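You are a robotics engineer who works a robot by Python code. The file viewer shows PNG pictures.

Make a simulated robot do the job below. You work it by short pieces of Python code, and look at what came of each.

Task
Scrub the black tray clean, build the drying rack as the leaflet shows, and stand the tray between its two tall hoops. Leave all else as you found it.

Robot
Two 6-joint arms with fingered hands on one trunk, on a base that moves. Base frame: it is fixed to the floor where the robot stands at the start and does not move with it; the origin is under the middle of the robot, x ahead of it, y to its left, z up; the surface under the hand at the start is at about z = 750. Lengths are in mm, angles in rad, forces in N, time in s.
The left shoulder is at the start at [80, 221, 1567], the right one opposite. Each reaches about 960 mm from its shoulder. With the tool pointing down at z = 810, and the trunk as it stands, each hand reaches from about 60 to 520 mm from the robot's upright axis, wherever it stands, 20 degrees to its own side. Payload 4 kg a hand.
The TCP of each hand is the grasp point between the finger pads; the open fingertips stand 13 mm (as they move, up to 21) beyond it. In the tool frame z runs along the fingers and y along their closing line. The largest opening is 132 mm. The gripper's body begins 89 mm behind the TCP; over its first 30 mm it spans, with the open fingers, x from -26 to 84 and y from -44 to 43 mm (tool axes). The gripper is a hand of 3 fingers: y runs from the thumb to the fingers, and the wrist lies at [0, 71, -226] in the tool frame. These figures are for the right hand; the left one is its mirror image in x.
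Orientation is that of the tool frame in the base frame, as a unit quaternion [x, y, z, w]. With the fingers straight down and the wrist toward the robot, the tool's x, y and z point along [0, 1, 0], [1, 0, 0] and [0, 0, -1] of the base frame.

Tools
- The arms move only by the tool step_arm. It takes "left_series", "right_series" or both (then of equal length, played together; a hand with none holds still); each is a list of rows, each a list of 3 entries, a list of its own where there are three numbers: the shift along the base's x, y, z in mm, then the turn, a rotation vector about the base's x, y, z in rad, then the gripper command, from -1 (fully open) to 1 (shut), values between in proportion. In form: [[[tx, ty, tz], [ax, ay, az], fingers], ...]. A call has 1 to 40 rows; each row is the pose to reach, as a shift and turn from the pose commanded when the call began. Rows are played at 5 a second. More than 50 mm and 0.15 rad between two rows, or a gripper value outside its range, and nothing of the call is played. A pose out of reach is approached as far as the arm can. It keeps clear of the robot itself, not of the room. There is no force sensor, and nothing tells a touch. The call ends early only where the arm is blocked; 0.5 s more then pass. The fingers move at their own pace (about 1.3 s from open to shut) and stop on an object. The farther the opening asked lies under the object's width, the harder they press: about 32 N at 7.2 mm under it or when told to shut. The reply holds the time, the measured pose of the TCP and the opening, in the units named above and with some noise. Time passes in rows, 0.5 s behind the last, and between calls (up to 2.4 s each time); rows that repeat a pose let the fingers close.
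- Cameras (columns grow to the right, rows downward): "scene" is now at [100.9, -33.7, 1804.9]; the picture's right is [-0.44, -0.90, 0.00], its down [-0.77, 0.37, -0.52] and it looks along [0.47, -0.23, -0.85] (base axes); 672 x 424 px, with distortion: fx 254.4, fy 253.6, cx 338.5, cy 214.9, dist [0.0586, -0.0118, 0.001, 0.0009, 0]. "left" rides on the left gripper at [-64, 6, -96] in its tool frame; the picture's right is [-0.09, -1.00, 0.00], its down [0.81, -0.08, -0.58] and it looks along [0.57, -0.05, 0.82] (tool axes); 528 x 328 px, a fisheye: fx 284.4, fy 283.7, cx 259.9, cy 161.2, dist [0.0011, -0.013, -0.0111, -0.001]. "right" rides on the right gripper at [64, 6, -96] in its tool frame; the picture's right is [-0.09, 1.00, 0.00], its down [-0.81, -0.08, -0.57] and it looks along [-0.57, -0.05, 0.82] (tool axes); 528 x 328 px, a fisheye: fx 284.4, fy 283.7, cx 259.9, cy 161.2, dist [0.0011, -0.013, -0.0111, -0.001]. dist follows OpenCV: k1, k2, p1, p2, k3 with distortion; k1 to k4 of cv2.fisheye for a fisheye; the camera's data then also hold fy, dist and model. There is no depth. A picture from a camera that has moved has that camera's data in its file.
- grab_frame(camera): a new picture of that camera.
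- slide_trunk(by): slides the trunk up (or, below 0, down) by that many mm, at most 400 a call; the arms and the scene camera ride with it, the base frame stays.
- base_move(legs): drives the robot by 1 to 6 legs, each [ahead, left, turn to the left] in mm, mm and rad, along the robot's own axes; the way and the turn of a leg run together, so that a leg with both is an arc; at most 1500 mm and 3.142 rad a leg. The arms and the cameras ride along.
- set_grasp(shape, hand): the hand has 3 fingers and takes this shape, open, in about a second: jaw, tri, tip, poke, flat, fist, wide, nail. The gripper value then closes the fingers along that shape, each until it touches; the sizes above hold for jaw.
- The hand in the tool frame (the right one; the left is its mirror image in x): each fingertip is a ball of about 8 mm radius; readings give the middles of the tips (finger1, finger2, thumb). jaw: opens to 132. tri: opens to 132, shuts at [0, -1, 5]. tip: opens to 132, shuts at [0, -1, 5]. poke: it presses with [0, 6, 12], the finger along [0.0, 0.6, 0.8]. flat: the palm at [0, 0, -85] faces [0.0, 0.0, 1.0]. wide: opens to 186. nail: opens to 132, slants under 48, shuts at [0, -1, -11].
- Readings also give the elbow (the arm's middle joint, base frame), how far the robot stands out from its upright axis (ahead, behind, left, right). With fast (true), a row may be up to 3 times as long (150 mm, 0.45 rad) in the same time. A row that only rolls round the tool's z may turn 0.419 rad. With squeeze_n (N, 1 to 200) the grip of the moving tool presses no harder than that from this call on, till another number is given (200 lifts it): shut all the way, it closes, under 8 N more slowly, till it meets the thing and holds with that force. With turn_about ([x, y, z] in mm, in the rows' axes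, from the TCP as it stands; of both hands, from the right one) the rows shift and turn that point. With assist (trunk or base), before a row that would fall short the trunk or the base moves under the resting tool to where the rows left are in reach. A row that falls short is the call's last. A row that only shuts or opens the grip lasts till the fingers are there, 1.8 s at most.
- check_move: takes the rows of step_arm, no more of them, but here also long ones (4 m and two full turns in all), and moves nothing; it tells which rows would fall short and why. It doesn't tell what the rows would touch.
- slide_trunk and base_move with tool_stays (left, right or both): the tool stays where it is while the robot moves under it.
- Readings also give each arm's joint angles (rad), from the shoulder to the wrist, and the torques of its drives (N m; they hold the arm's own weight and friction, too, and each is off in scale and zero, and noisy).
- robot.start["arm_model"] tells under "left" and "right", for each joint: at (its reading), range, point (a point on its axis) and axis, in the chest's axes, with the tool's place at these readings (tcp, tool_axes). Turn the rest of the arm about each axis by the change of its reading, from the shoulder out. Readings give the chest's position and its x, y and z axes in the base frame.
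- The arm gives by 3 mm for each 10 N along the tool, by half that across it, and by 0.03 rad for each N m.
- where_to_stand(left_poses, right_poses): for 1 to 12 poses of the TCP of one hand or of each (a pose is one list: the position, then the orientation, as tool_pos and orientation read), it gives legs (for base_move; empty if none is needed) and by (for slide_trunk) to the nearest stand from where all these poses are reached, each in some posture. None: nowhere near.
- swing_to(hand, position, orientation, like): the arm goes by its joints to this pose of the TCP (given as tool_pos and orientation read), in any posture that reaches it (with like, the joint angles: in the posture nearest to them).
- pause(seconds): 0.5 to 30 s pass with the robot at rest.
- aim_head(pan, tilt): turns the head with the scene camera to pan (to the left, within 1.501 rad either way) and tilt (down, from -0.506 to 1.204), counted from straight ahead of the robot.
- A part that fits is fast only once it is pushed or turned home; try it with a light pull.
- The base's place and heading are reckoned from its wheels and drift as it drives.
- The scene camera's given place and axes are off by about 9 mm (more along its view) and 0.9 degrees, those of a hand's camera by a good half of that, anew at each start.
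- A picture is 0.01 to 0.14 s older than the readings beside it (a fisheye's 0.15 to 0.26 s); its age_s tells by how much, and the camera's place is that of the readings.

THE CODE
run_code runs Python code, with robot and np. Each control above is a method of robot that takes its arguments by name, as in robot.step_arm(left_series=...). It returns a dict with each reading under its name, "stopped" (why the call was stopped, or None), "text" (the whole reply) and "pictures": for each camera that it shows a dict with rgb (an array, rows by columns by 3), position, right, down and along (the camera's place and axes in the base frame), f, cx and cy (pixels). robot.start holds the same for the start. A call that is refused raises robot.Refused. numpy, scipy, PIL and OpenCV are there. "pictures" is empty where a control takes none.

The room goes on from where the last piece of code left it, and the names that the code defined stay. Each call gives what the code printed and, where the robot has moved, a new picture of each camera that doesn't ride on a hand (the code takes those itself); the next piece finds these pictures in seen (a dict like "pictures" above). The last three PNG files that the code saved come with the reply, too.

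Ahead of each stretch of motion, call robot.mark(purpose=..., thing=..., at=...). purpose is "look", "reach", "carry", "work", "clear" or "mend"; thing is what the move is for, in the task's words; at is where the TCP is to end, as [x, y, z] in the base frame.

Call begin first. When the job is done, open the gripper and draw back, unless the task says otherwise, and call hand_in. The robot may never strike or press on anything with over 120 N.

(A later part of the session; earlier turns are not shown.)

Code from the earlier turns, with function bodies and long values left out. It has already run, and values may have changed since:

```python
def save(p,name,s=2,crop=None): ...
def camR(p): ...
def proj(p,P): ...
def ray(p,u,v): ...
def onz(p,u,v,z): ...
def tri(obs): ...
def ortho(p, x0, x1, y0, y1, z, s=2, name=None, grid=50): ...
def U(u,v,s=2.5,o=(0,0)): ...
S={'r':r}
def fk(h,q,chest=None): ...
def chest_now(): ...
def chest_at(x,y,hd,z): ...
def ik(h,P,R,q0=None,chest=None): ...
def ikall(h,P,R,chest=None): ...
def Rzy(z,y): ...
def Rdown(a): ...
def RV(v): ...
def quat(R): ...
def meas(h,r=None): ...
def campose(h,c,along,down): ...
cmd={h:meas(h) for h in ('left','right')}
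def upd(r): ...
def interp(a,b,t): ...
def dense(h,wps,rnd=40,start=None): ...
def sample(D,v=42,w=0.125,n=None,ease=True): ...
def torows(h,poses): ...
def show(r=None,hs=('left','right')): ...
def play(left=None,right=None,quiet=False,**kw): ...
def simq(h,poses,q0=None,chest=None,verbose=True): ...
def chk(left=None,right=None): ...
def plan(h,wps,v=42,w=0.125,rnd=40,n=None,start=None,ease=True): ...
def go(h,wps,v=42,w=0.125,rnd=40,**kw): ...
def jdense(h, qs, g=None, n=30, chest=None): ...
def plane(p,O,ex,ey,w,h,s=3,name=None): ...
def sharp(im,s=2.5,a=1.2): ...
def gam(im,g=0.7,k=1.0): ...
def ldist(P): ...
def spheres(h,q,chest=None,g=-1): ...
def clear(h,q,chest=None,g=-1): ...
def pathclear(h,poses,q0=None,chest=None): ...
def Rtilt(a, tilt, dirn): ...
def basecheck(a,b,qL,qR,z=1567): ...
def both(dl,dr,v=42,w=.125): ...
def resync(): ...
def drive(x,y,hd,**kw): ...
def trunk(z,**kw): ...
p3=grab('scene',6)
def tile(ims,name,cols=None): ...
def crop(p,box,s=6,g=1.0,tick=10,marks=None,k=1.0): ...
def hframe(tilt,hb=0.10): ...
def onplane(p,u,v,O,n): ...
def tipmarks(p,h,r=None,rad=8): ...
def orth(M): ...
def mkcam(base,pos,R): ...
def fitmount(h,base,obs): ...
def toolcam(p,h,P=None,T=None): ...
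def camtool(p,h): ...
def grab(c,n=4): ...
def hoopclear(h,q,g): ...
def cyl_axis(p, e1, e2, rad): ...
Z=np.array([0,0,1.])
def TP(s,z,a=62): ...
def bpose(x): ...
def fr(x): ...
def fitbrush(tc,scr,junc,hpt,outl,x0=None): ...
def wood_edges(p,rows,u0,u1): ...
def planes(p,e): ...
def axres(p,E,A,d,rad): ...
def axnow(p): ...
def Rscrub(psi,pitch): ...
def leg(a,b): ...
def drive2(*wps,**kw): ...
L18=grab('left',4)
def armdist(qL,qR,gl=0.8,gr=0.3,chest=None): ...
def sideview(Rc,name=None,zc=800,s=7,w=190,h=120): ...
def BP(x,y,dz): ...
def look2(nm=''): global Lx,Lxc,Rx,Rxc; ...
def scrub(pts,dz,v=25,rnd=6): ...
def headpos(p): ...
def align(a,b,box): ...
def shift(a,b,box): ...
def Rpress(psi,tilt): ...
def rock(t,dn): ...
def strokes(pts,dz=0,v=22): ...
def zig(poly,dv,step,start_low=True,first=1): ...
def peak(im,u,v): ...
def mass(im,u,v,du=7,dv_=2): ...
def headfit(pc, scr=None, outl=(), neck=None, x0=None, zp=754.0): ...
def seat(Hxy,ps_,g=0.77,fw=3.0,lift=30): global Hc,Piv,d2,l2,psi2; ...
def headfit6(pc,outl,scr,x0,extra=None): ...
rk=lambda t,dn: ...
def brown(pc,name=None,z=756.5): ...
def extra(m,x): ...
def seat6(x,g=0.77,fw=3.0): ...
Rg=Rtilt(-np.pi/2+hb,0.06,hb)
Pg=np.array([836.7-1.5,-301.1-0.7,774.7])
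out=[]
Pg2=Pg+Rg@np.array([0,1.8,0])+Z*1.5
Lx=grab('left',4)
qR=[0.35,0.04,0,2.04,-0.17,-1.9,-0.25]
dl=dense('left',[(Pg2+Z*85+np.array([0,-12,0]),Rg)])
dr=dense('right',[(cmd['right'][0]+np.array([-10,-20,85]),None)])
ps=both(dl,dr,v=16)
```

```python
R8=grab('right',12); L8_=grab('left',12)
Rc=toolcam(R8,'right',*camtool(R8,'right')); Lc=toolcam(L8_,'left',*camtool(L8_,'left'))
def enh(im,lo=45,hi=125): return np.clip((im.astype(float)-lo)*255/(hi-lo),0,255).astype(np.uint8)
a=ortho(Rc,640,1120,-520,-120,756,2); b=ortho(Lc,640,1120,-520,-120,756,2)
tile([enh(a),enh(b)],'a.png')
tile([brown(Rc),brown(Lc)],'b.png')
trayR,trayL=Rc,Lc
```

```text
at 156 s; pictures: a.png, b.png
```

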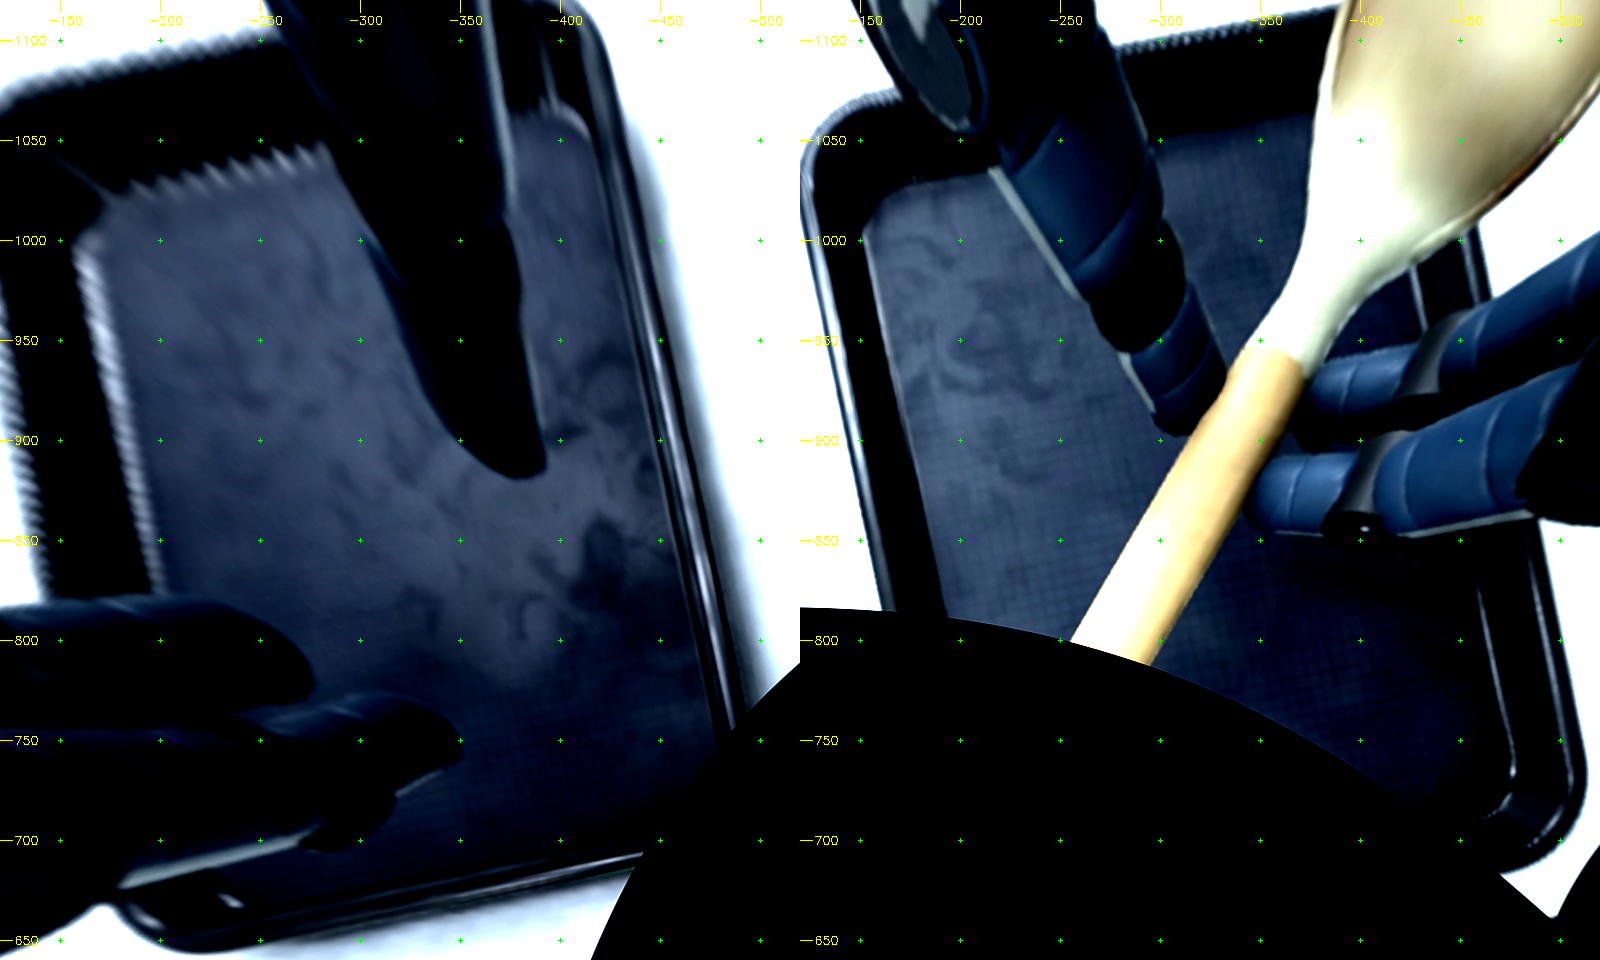

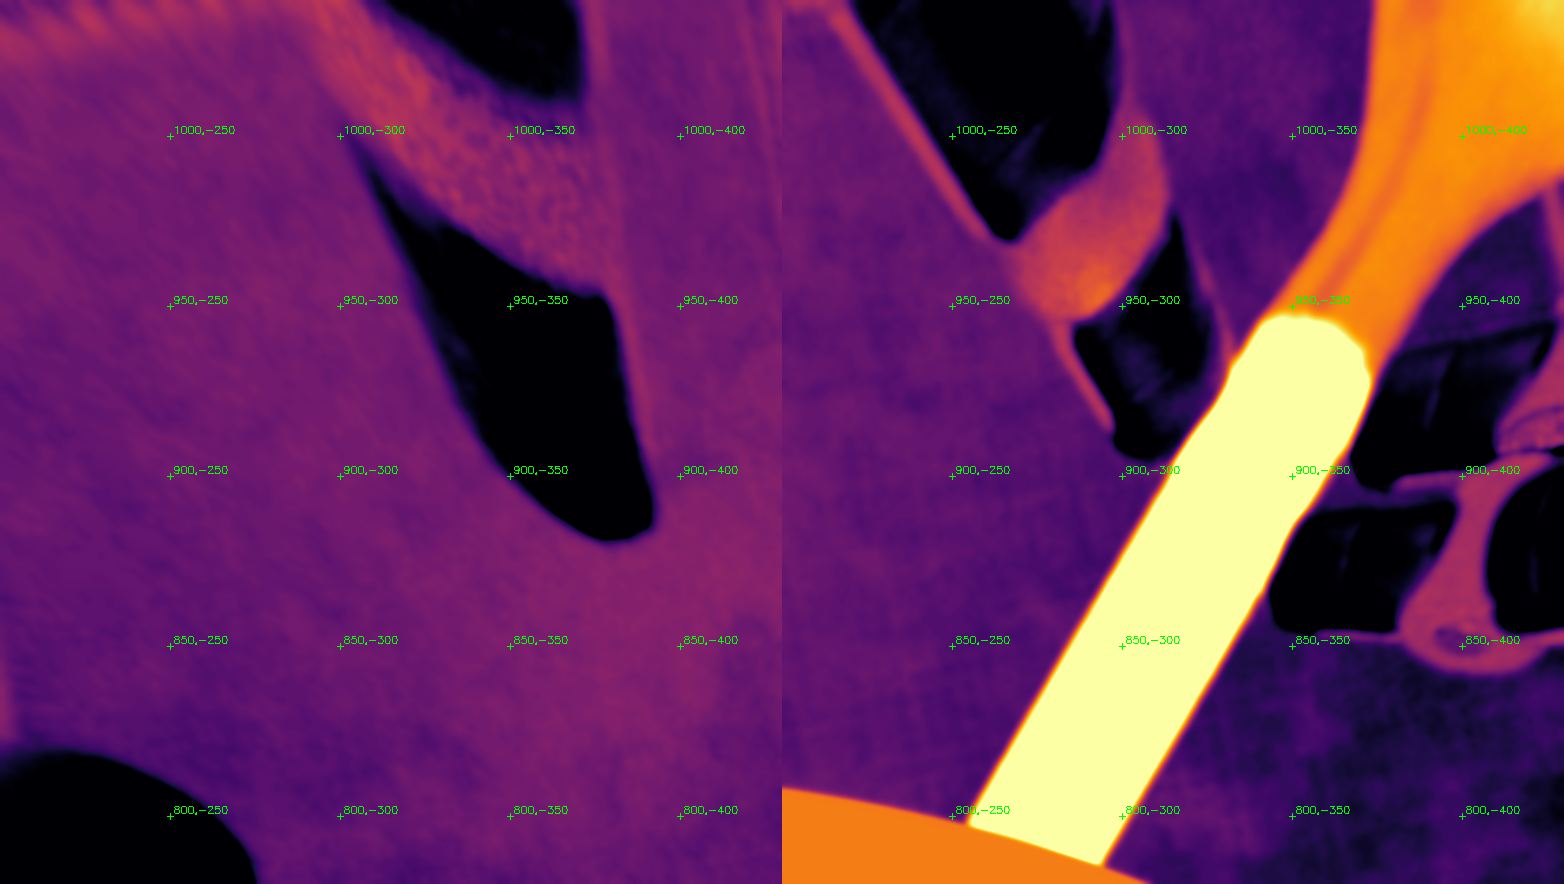

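```python
Pl=np.array([830,-434,978.]); Rl=Rtilt(-np.pi/2-0.495+0.0,0.06,-0.495)
dl=dense('left',[(Pl,Rl)]); dr=jdense('right',[qR])
ps=both(dl,dr,v=38,w=0.12)
qsl=pathclear('left',ps['left']); qsr=pathclear('right',ps['right'])
print(min(armdist(a,b) for a,b in zip(qsl,qsr)))
def arcposes(a,b,n=21):
    l=leg(a,b); out=[]
    for t in np.linspace(0,1,n):
        dh=l[2]*t
        if abs(dh)>1e-6: M=np.array([[np.sin(dh),-(1-np.cos(dh))],[1-np.cos(dh),np.sin(dh)]])/dh
        else: M=np.eye(2)
        d=RV([0,0,a[2]])[:2,:2]@M@(np.array(l[:2])*t); out.append((a[0]+d[0],a[1]+d[1],a[2]+dh))
    return np.array(out)
A=arcposes(S['r']['robot x, y, heading'],(307,448,0.09)); print(A[::4])
m={}
for s in A:
    c=chest_at(*s,1567)
    for h,q in (('left',qsl[-1]),('right',qsr[-1])):
        for k,v in clear(h,q,c).items(): m[h+k]=int(min(m.get(h+k,1e9),v))
print(m)
```

```text
left rows 27 worst err 12.0 max jump 0.01 end [-0.13  0.36  0.    1.81 -0.81 -2.   -1.85] min [-0.13  0.16  0.    1.76 -0.81 -2.   -1.85] max [ 0.09  0.36  0.    1.81 -0.71 -1.76 -1.78]
  clear {'leaf': 87, 'red': 768, 'blue': 736}
right rows 27 worst err 0.0 max jump 0.08 end [ 0.35  0.04  0.    2.04 -0.17 -1.9  -0.25] min [-0.65  0.04  0.    1.63 -0.17 -1.9  -2.18] max [ 0.35  0.18  0.    2.04 -0.16 -1.   -0.25]
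  clear {'leaf': 343, 'red': 970, 'blue': 967}
94.49337335589303
[[ 219.1  -366.2    -0.49]
 [ 274.72 -209.74   -0.38]
 [ 311.69  -47.86   -0.26]
 [ 329.51  117.23   -0.14]
 [ 327.94  283.28   -0.03]
 [ 307.    448.      0.09]]
{'leftleaf': 154, 'leftred': 178, 'leftblue': 277, 'rightleaf': 137, 'rightred': 390, 'rightblue': 402}
at 156 s; pictures: none, as the robot has not moved
```

```python
def rf(x,y,z):
    b=S['r']['robot x, y, heading']; return np.r_[np.array(b[:2])+RV([0,0,b[2]])[:2,:2]@np.array([x,y]),z]
Pl=np.array([815,-400,940.]); Rl=Rtilt(-np.pi/2-0.47,0.06,-0.47)
Pr=rf(450,-250,925)
dl=dense('left',[(Pl,Rl)]); dr=dense('right',[(Pr,RV([0,0,-0.25])@cmd['right'][1])])
ps=both(dl,dr,v=42,w=0.12)
qsl=pathclear('left',ps['left']); qsr=pathclear('right',ps['right'])
print(min(armdist(a,b) for a,b in zip(qsl,qsr)))
m={}
for s in A:
    c=chest_at(*s,1567)
    for h,q in (('left',qsl[-1]),('right',qsr[-1])):
        for k,v in clear(h,q,c).items(): m[h+k]=int(min(m.get(h+k,1e9),v))
print(m)
```

```text
left rows 12 worst err 0.0 max jump 0.02 end [-0.09  0.27  0.    1.84 -0.79 -2.   -1.81] min [-0.09  0.16  0.    1.76 -0.79 -2.   -1.81] max [ 0.09  0.27  0.    1.84 -0.71 -1.77 -1.78]
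  clear {'leaf': 87, 'red': 768, 'blue': 737}
right rows 12 worst err 3.8 max jump 0.13 end [ 0.4  -0.17  0.    2.22  0.46 -1.36 -2.99] min [-0.64 -0.2   0.    1.68 -0.15 -1.36 -2.99] max [ 0.4   0.14  0.    2.22  0.46 -1.   -2.25]
  clear {'leaf': 345, 'red': 979, 'blue': 975}
102.2113424861615
{'leftleaf': 140, 'leftred': 145, 'leftblue': 239, 'rightleaf': 124, 'rightred': 308, 'rightblue': 351}
at 156 s; pictures: none, as the robot has not moved
```

```python
Pl=np.array([815,-400,935.])
dl=dense('left',[(Pl,Rl)]); dr=jdense('right',[[-0.05,0.1,0,1.88,-0.1,-1.1,-2.2]])
ps=both(dl,dr,v=42,w=0.12)
qsl=pathclear('left',ps['left']); qsr=pathclear('right',ps['right'])
print(min(armdist(a,b) for a,b in zip(qsl,qsr)),ps['right'][-1][0])
m={}
for s in A:
    c=chest_at(*s,1567)
    for h,q in (('left',qsl[-1]),('right',qsr[-1])):
        for k,v in clear(h,q,c).items(): m[h+k]=int(min(m.get(h+k,1e9),v))
print(m)
if min(m.values())>60 and min(armdist(a,b) for a,b in zip(qsl,qsr))>50:
    robot.mark(purpose='carry',thing='brush back to its place',at=[815,-400,1127])
    play(**ps); trunk(1567); Lx=grab('left',2); axnow(Lx); save(Lx,'a.png')
```

```text
left rows 10 worst err 0.0 max jump 0.03 end [-0.09  0.26  0.    1.83 -0.78 -1.99 -1.8 ] min [-0.09  0.16  0.    1.76 -0.78 -1.99 -1.8 ] max [ 0.08  0.26  0.    1.83 -0.71 -1.77 -1.78]
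  clear {'leaf': 88, 'red': 768, 'blue': 737}
right rows 10 worst err 0.0 max jump 0.07 end [-0.05  0.1   0.    1.88 -0.1  -1.1  -2.2 ] min [-0.64  0.1   0.    1.64 -0.16 -1.1  -2.22] max [-0.05  0.18  0.    1.88 -0.1  -0.99 -2.2 ]
  clear {'leaf': 353, 'red': 980, 'blue': 978}
96.80978272773521 [ 697.49 -782.98  920.9 ]
{'leftleaf': 139, 'leftred': 140, 'leftblue': 234, 'rightleaf': 131, 'rightred': 179, 'rightblue': 264}
NOTE ["left joints allow a turn about the tool's z of: [1.396, 0.0]", "right joints allow a turn about the tool's z of: [1.396, -0.524]"]
left t 159.0 pos [ 815.9 -398.4  935.1] err [0.9 1.6 0.1] rot [-0.002, 0.003, 0.003] gap 19.8 q [-0.09  0.26  0.    1.83 -0.78 -1.99 -1.81] tq [ 0.36 10.01  0.6   5.3  -0.57  0.2  -0.08]
right t 159.0 pos [ 696.6 -783.2  919.6] err [-0.89 -0.22 -1.3 ] rot [0.003, 0.002, 0.002] gap 48.7 q [-0.05  0.1   0.    1.88 -0.1  -1.1  -2.2 ] tq [-1.21 12.32  0.22  8.42 -0.11  0.73  0.11]
chest [222.8, -368.0, 1566.1] None
axis [-0.99 -0.09 -0.08] [array([-40.  ,  -4.36,  -2.36]), array([ 0.  , -0.66,  0.82])]
at 162 s; pictures: scene, a.png
```

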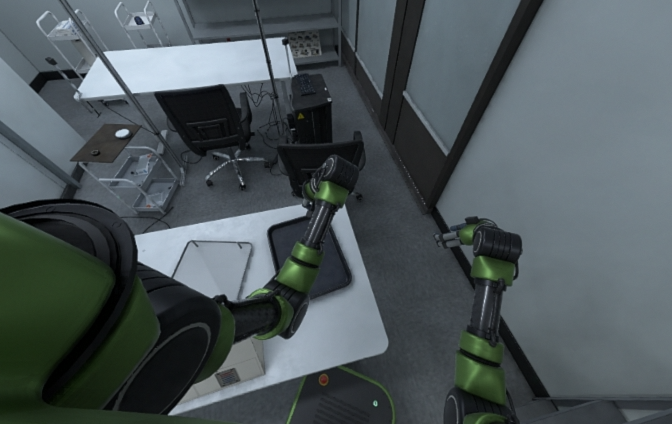

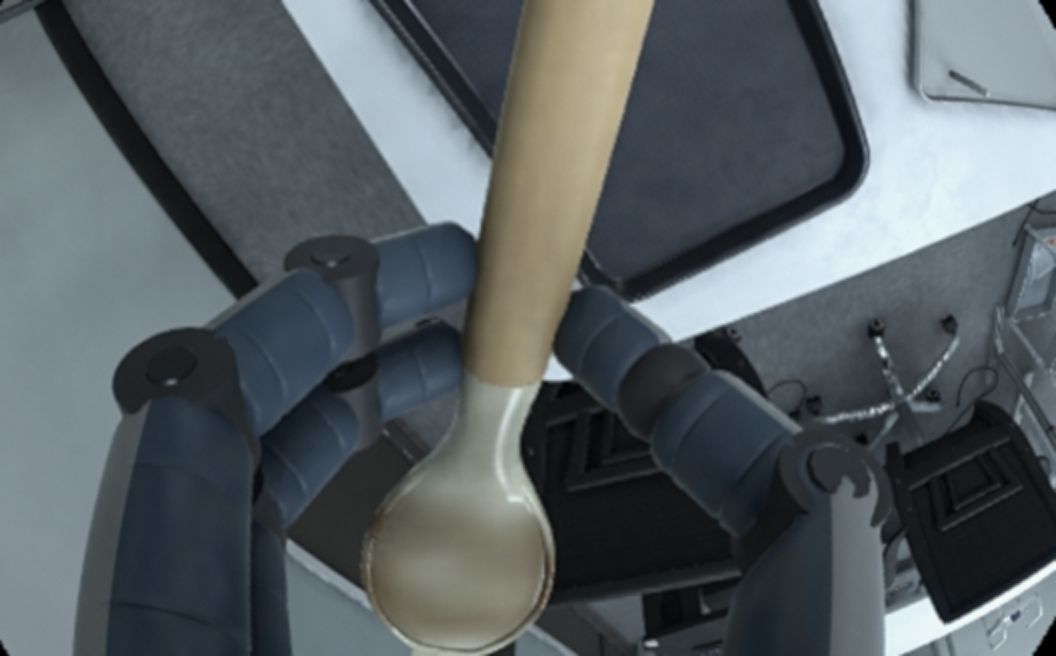

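```python
print(S['r']['left_fingertips'],S['r']['left_finger_gap'])
for k in ['L15','L16','L17','L18','L19','L20','La']:
    r=globals()[k]['r']; print(k,r['t'],r['left_fingertips'],r['left_finger_gap'])
tile([crop(L18,(160,0,360,328),3,.8,20),crop(L8_,(160,0,360,328),3,.8,20),crop(Lx,(160,0,360,328),3,.8,20)],'a.png')
```

```text
[[-12.2, 15.0, 4.5], [11.9, 16.3, 4.1], [-0.5, -15.5, 2.9]] 19.8
L15 42.3 [[-11.9, 15.5, 3.5], [11.9, 16.7, 4.3], [-0.5, -14.0, 1.0]] 22.9
L16 43.8 [[-11.9, 15.5, 3.5], [11.9, 16.7, 4.3], [-0.5, -14.0, 1.0]] 22.4
L17 47.2 [[-11.9, 15.5, 3.5], [11.9, 16.7, 4.3], [-0.5, -14.0, 1.0]] 22.4
L18 57.2 [[-12.4, 14.5, 3.8], [12.4, 13.7, 4.5], [0.3, -15.3, 2.3]] 21.7
L19 63.4 [[-12.4, 14.5, 3.8], [12.4, 13.7, 4.5], [0.3, -15.3, 2.3]] 21.2
L20 69.3 [[-12.0, 14.7, 3.2], [12.2, 14.9, 3.2], [0.3, -15.3, 2.3]] 21.0
La 76.9 [[-11.7, 15.4, 4.1], [12.3, 14.9, 3.9], [0.3, -15.3, 2.3]] 21.0
at 162 s; pictures: a.png
```

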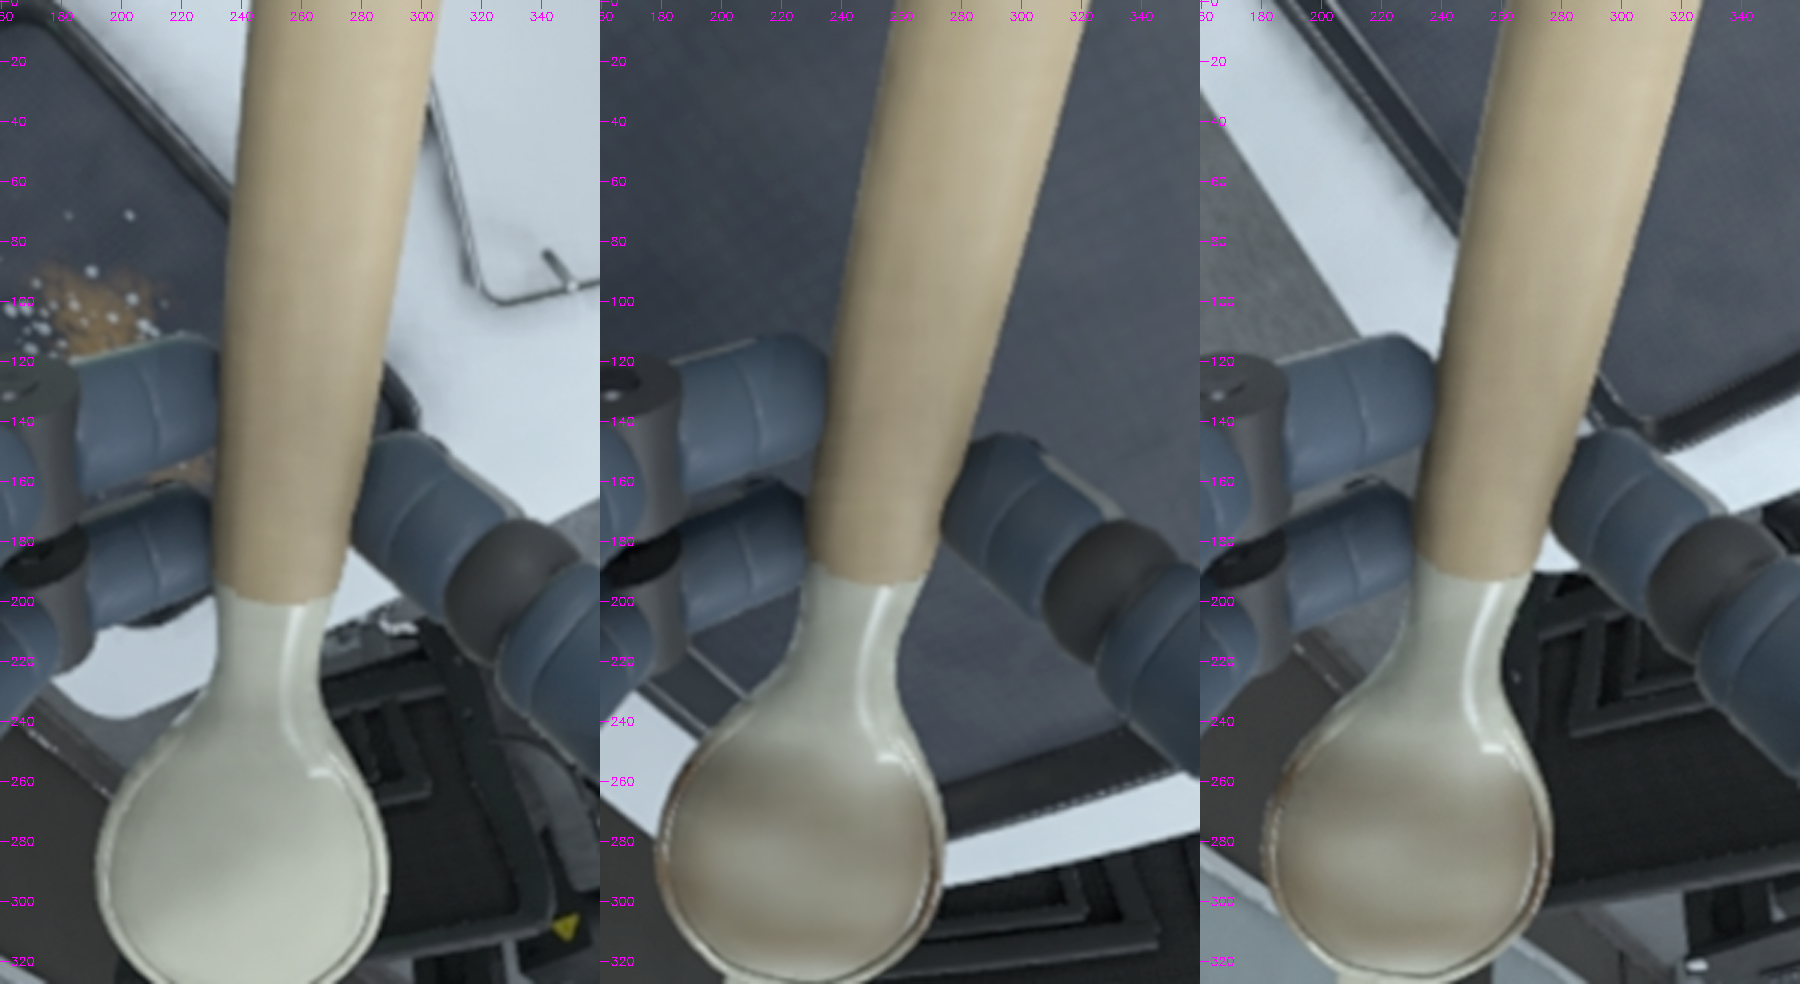

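```python
Lprev=Lx
upd(robot.pause(seconds=2)); Lx=grab('left',4); axnow(Lx); print(S['r']['left_fingertips'],S['r']['left_finger_gap'],S['r']['t'])
tile([crop(Lprev,(160,0,360,328),3,.8,20),crop(Lx,(160,0,360,328),3,.8,20)],'a.png')
```

```text
axis [-0.99 -0.09 -0.08] [array([-40.  ,  -4.37,  -2.33]), array([ 0.  , -0.71,  1.05])]
[[-12.2, 15.0, 4.5], [11.9, 16.3, 4.1], [-0.5, -15.5, 2.9]] 19.8 163.9
at 164 s; pictures: scene, a.png
```

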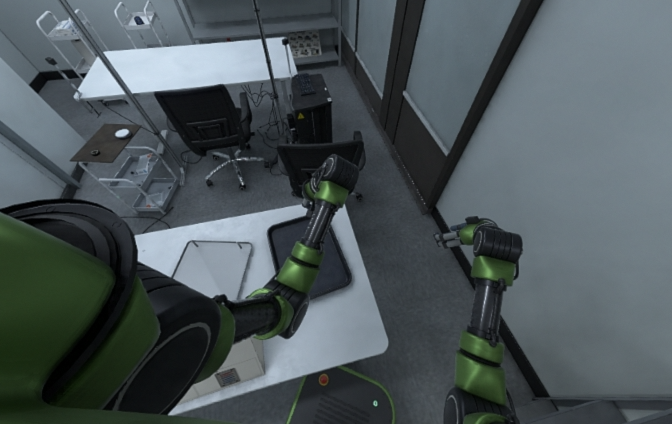

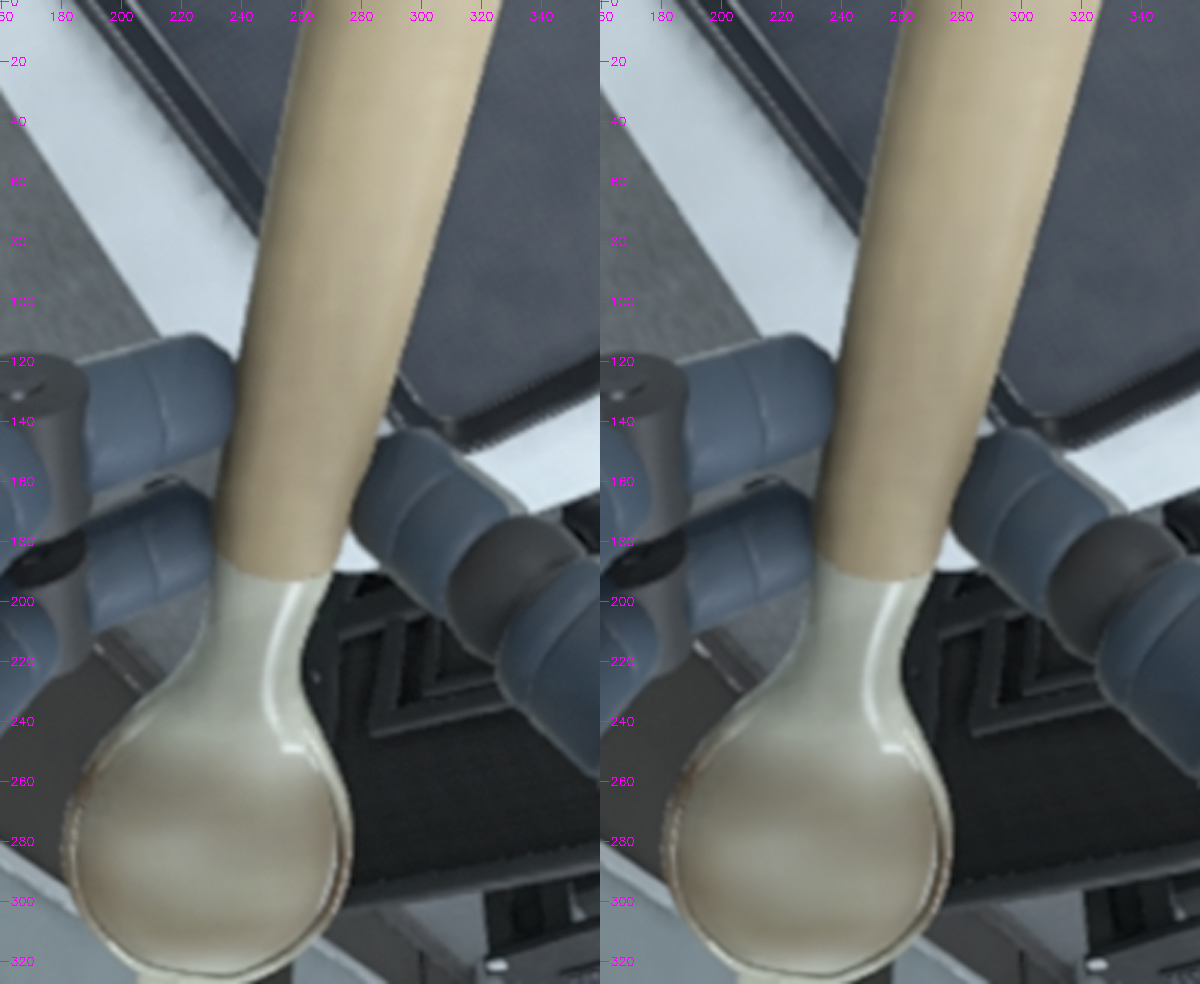

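```python
robot.mark(purpose='carry',thing='brush back to its place',at=[835,745,1127])
drive(307,448,0.09); Lx=grab('left',4); Rx=grab('right',4); Sx=grab('scene',4); axnow(Lx); print(S['r']['left_finger_gap'],cmd)
tile([crop(Lx,(0,0,528,328),2,.8,20),crop(Rx,(0,0,528,328),2,.7,20)],'a.png',1); save(Sx,'b.png',2.5)
```

```text
base [307.9, 462.0, 0.091] None t 169.1 chest [310.6, 461.3, 1566.4]
axis [-0.84  0.53 -0.11] [array([-40.  ,  -3.36,   5.66]), array([  0.  , -28.56,  10.83])]
19.7 {'left': (array([ 822.5,  762. , 1126.7]), array([[ 0.99,  0.12,  0.06],
       [ 0.12, -0.99,  0.  ],
       [ 0.06,  0.  , -1.  ]])), 'right': (array([ 936. ,  374. , 1111.3]), array([[-0.45, -0.84,  0.3 ],
       [-0.69,  0.54,  0.48],
       [-0.56,  0.01, -0.83]]))}
at 169 s; pictures: scene, a.png, b.png
```

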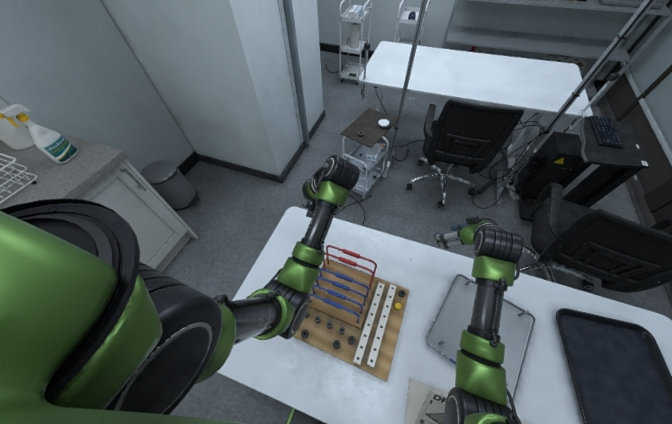

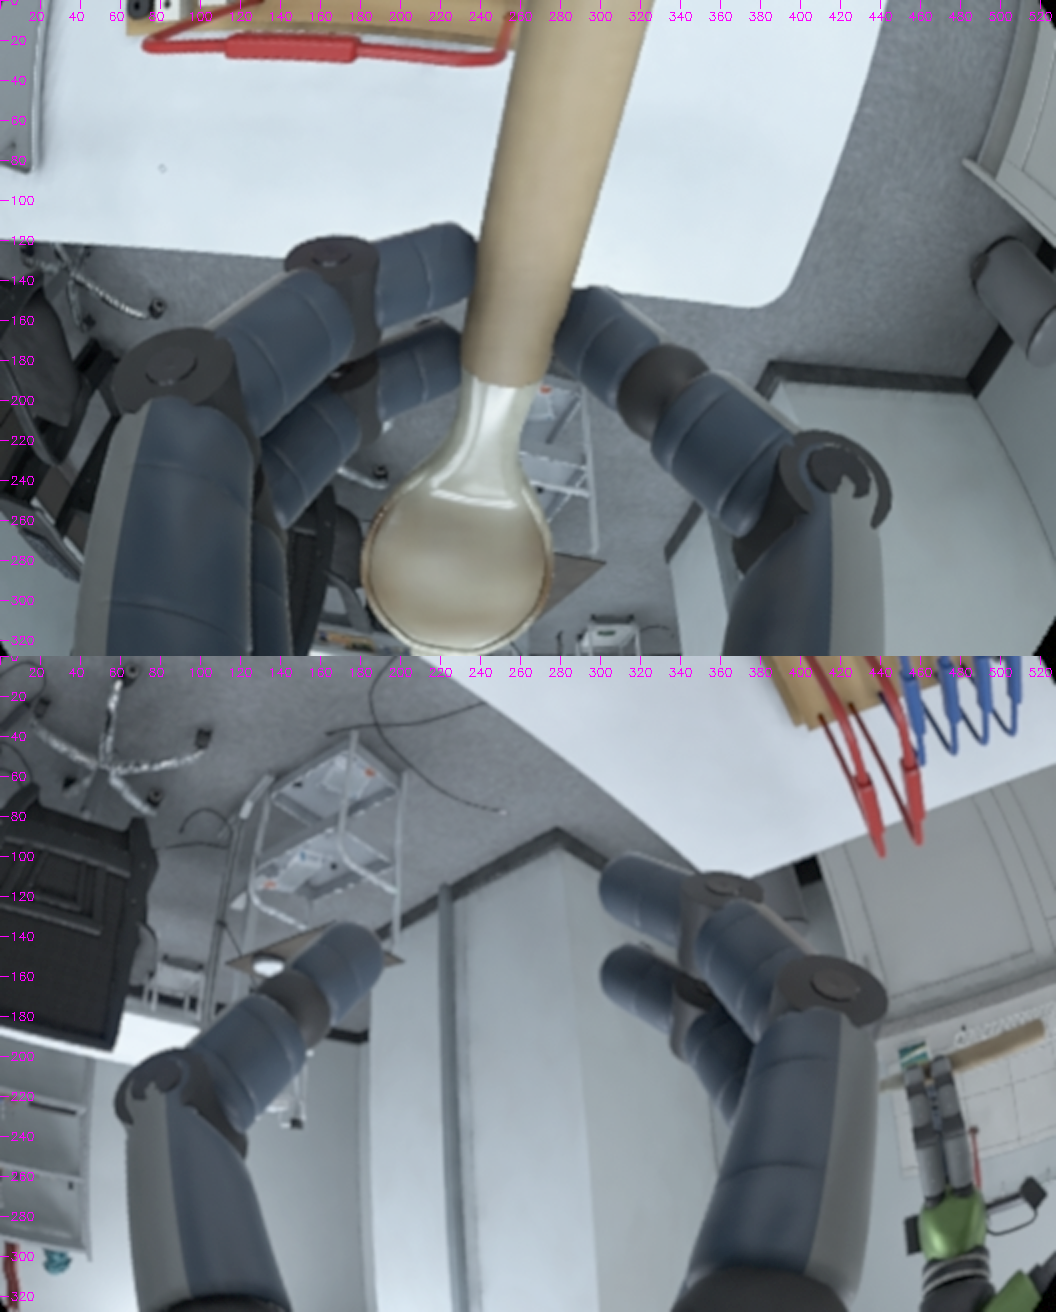

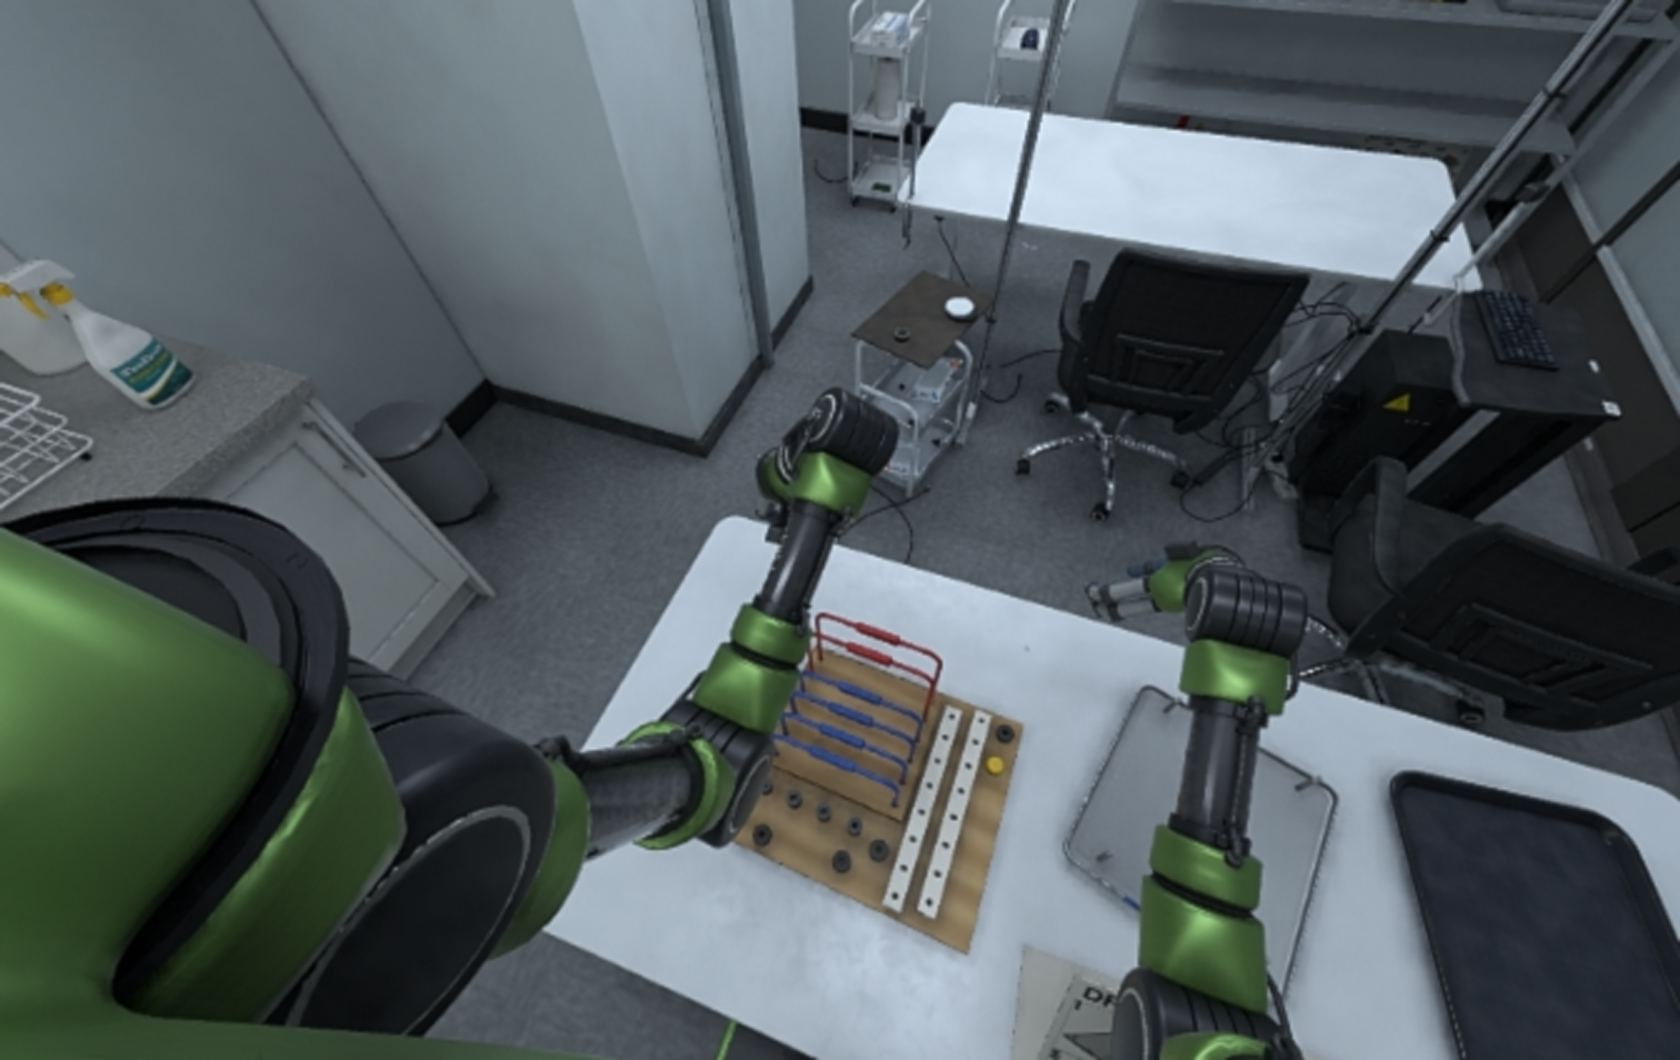

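```python
out=[]
for k,v in list(globals().items()):
    if isinstance(v,dict) and 'rgb' in v and v['rgb'].shape[1]==672:
        r=v.get('r'); out.append((r['t'] if r else -1,k,np.round(v['position']).tolist(),np.round(v['along'],2).tolist()))
for o in sorted(out): print(o)
```

```text
(-1, 'p0', [101.0, -34.0, 1805.0], [0.47, -0.23, -0.85])
(-1, 'p1', [102.0, 24.0, 1803.0], [0.47, 0.17, -0.87])
(-1, 'p2', [101.0, 24.0, 1803.0], [0.47, 0.17, -0.87])
(-1, 'p3', [406.0, 480.0, 1803.0], [0.45, 0.21, -0.87])
(-1, 'p4', [408.0, 483.0, 1803.0], [0.45, 0.21, -0.87])
(25.6, 'p5', [408.0, 483.0, 1802.0], [0.45, 0.21, -0.87])
(57.2, 'p6', [345.0, -341.0, 1810.0], [0.58, 0.07, -0.81])
(63.4, 'p7', [328.0, -393.0, 1618.0], [0.57, -0.08, -0.81])
(169.1, 'Sx', [413.0, 499.0, 1809.0], [0.52, 0.25, -0.81])
at 169 s; pictures: none, as the robot has not moved
```

```python
a=ortho(p3,480,1060,-60,920,765,1.4); b=ortho(Sx,480,1060,-60,920,765,1.4)
tile([a,b],'a.png',1)
a=ortho(p3,520,880,360,560,772,2,grid=0); b=ortho(Sx,520,880,360,560,772,2,grid=0)
print(shift(a,b,(20,20,380,700))/2, shift(a,b,(20,20,380,300))/2, shift(a,b,(20,400,380,700))/2)
```

```text
[-2.13 -2.12] [-1.99 -2.23] [-2.26 -1.96]
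at 169 s; pictures: a.png
```

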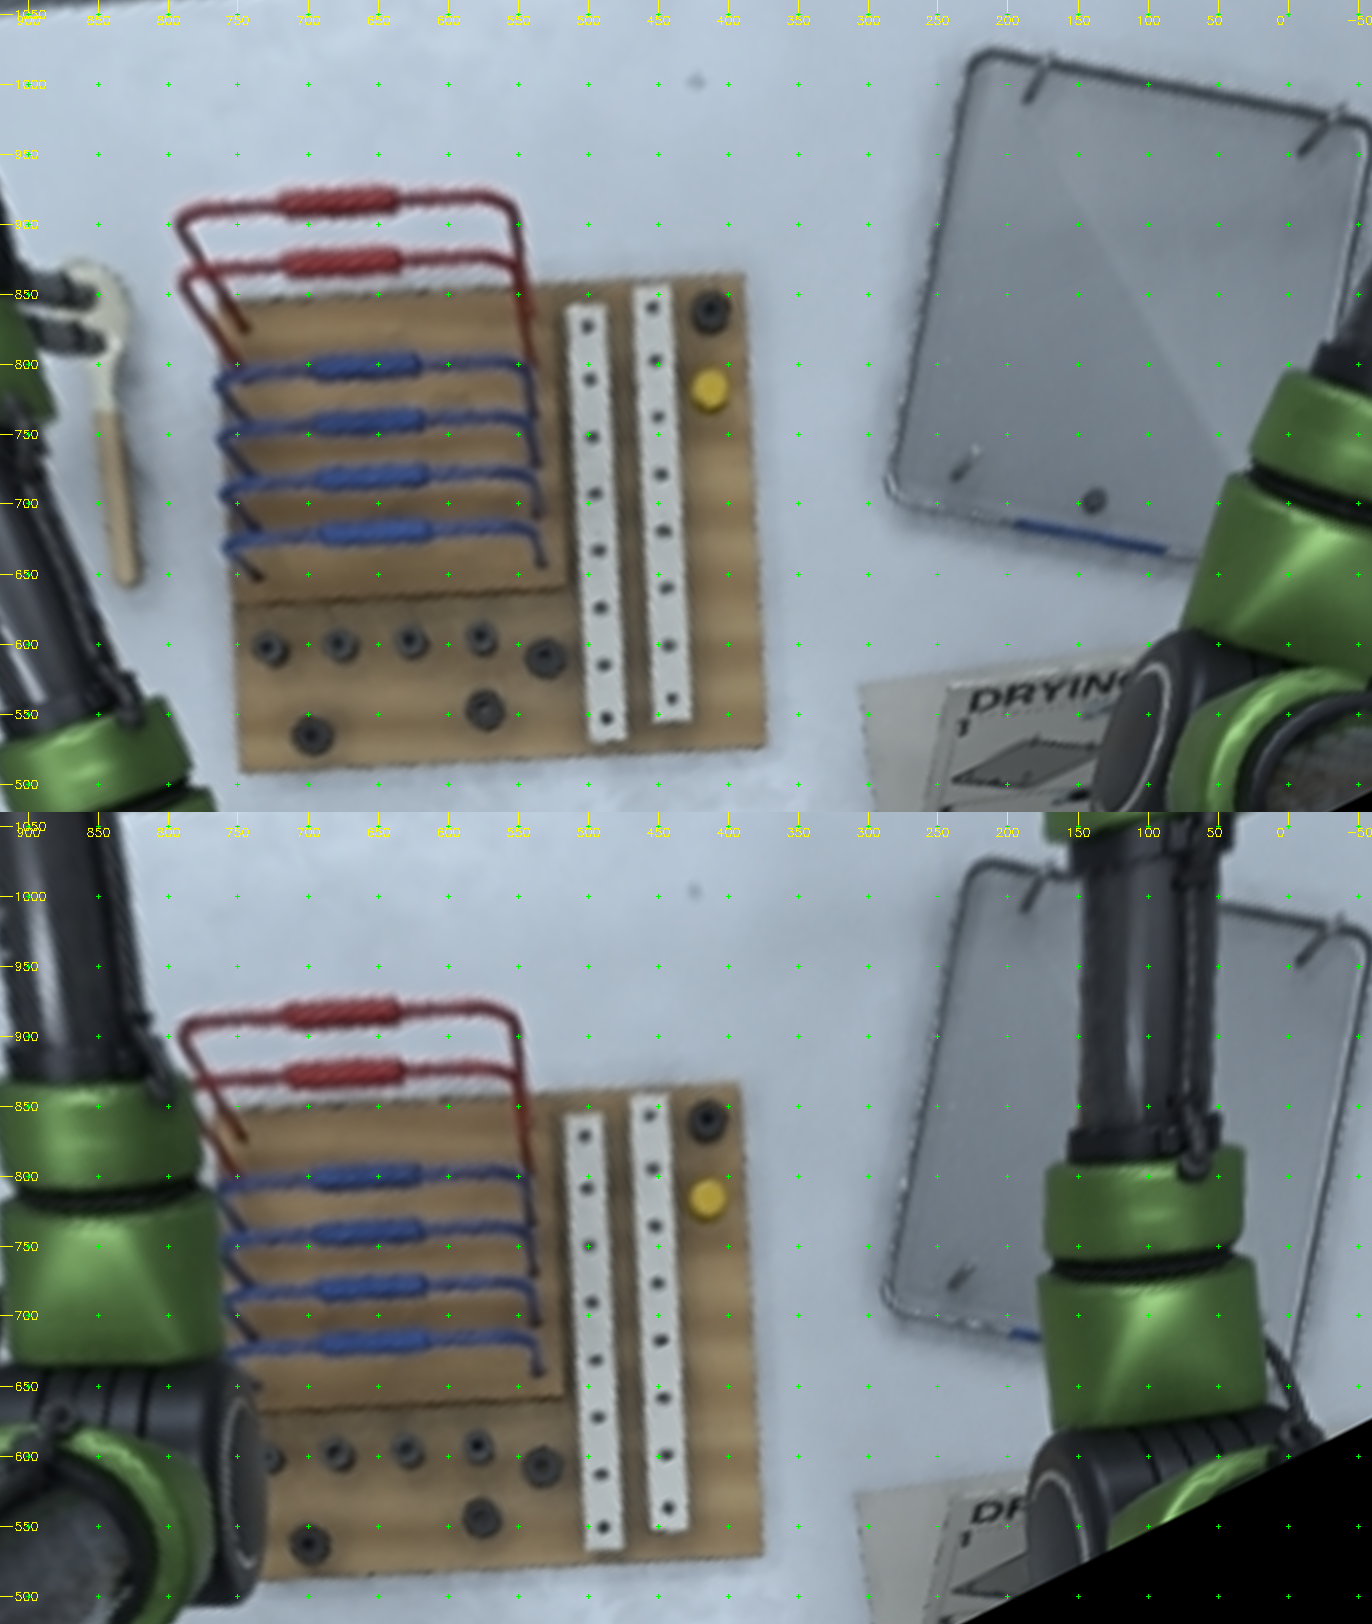

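```python
hh=0.18; Rpl=Rtilt(-np.pi/2+hh,0.09,hh)
Pp=np.array([744,850,772.5])
ps=plan('left',[(Pp+Z*215+np.array([5,0,0]),Rpl),(Pp+Z*22,Rpl)],v=40,rnd=90)
ps+=[(Pp+Z*13,Rpl,0.78),(Pp+Z*6,Rpl,0.78),(Pp+Z*2,Rpl,0.78),(Pp,Rpl,0.78)]
qs=pathclear('left',ps); print([hoopclear('left',q,0.78) for q in qs])
```

```text
left rows 15 worst err 0.0 max jump 0.16 end [ 0.15  0.18  0.    0.86 -0.81 -1.07 -1.17] min [-0.06  0.01  0.    0.86 -0.81 -1.95 -1.79] max [ 0.15  0.23  0.    1.83 -0.7  -1.07 -1.17]
  clear {'leaf': 372, 'red': -11, 'blue': 20}
[(149, 30), (125, 30), (106, 30), (90, 30), (78, 30), (64, 27), (51, 27), (46, 27), (43, 27), (40, 27), (31, 15), (24, 15), (19, 15), (16, 15), (15, 15)]
at 169 s; pictures: none, as the robot has not moved
```

```python
hh=0.17; Rpl=RV(0.03*np.array([-np.cos(hh),-np.sin(hh),0]))@Rtilt(-np.pi/2+hh,0.09,hh)
Pp=np.array([742,857,772.5])
ps=plan('left',[(Pp+Z*215+np.array([5,0,0]),Rpl),(Pp+Z*22,Rpl)],v=40,rnd=90)
ps+=[(Pp+Z*13,Rpl,0.78),(Pp+Z*6,Rpl,0.78),(Pp+Z*2,Rpl,0.78),(Pp,Rpl,0.78)]
qs=pathclear('left',ps); hc=[hoopclear('left',q,0.78)[0] for q in qs]; print(hc,Rpl)
if min(hc)>=20:
    robot.mark(purpose='carry',thing='brush back to its place',at=Pp.round().tolist())
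    play(left=ps); look2(); axnow(Lx)
```

```text
left rows 15 worst err 0.0 max jump 0.16 end [ 0.18  0.17  0.    0.87 -0.79 -1.04 -1.23] min [-0.06  0.01  0.    0.87 -0.79 -1.95 -1.79] max [ 0.18  0.23  0.    1.83 -0.66 -1.04 -1.23]
  clear {'leaf': 372, 'red': -3, 'blue': 29}
[149, 127, 109, 95, 84, 72, 59, 54, 51, 48, 41, 34, 30, 27, 26] [[ 0.98  0.17  0.09]
 [ 0.17 -0.99 -0.01]
 [ 0.09  0.03 -1.  ]]
NOTE ["left joints allow a turn about the tool's z of: [1.047, -1.222]"]
left t 172.8 pos [742.2 856.8 773.2] err [ 0.2 -0.2  0.7] rot [0.004, 0.002, -0.003] gap 18.2 q [ 0.18  0.17  0.    0.89 -0.79 -1.04 -1.23] tq [-0.23  8.22  0.58  3.9  -0.43 -0.02 -0.03]
cam-derived minus cmd [ 1.85 -1.41 -0.51] [ 0.33 -0.58  1.6 ] [[-11.7, 15.2, 5.4], [12.1, 16.0, 5.1], [-0.5, -15.5, 2.9]]
axis [-0.99 -0.13  0.02] [array([-40.  ,  -4.95,  -0.87]), array([ 0.  ,  0.26, -1.76])]
at 173 s; pictures: scene, a.png
```

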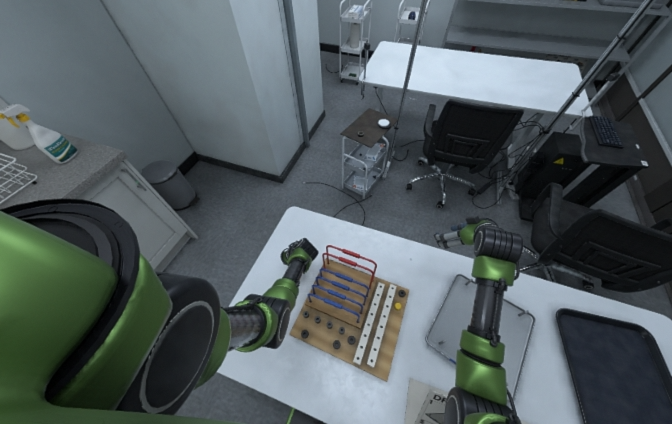

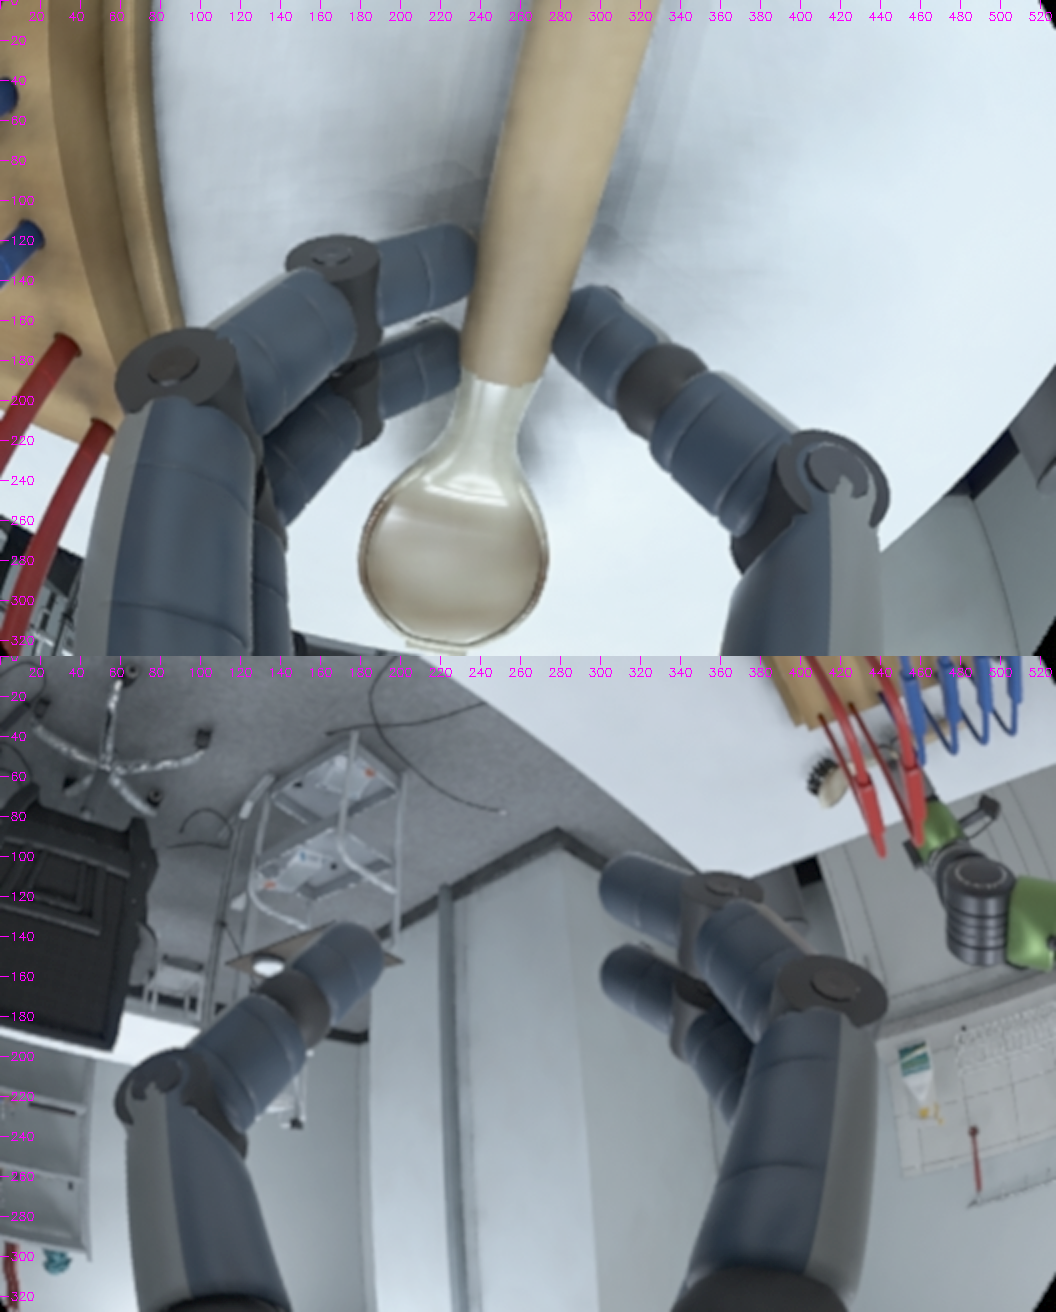

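```python
robot.mark(purpose='clear',thing='brush',at=[742,857,850])
Pq=Pp-Z*1.2
ps=[(Pq,Rpl,0.78),(Pq,Rpl,0.72),(Pq,Rpl,0.66),(Pq,Rpl,0.6),(Pq,Rpl,0.52),(Pq+Z*4,Rpl,0.45),(Pq+Z*20,Rpl,0.45),(Pq+Z*50,Rpl,0.45),(Pq+Z*75,Rpl,0.45)]
play(left=ps); look2()
```

```text
NOTE ["left joints allow a turn about the tool's z of: [1.222, -4.887]"]
left t 175.8 pos [742.  856.5 845.8] err [ 0.  -0.5 -0.5] rot [0.004, -0.002, -0.003] gap 34.9 q [ 0.18  0.04  0.    1.29 -0.7  -1.25 -1.44] tq [-0.21  6.84  0.58  5.15 -0.47 -0.05 -0.06]
cam-derived minus cmd [ 1.47 -1.36  0.61] [ 0.62 -0.58  1.49] [[-12.2, 26.2, 6.7], [12.3, 25.9, 6.1], [0.5, -27.6, 4.2]]
at 176 s; pictures: scene, a.png
```

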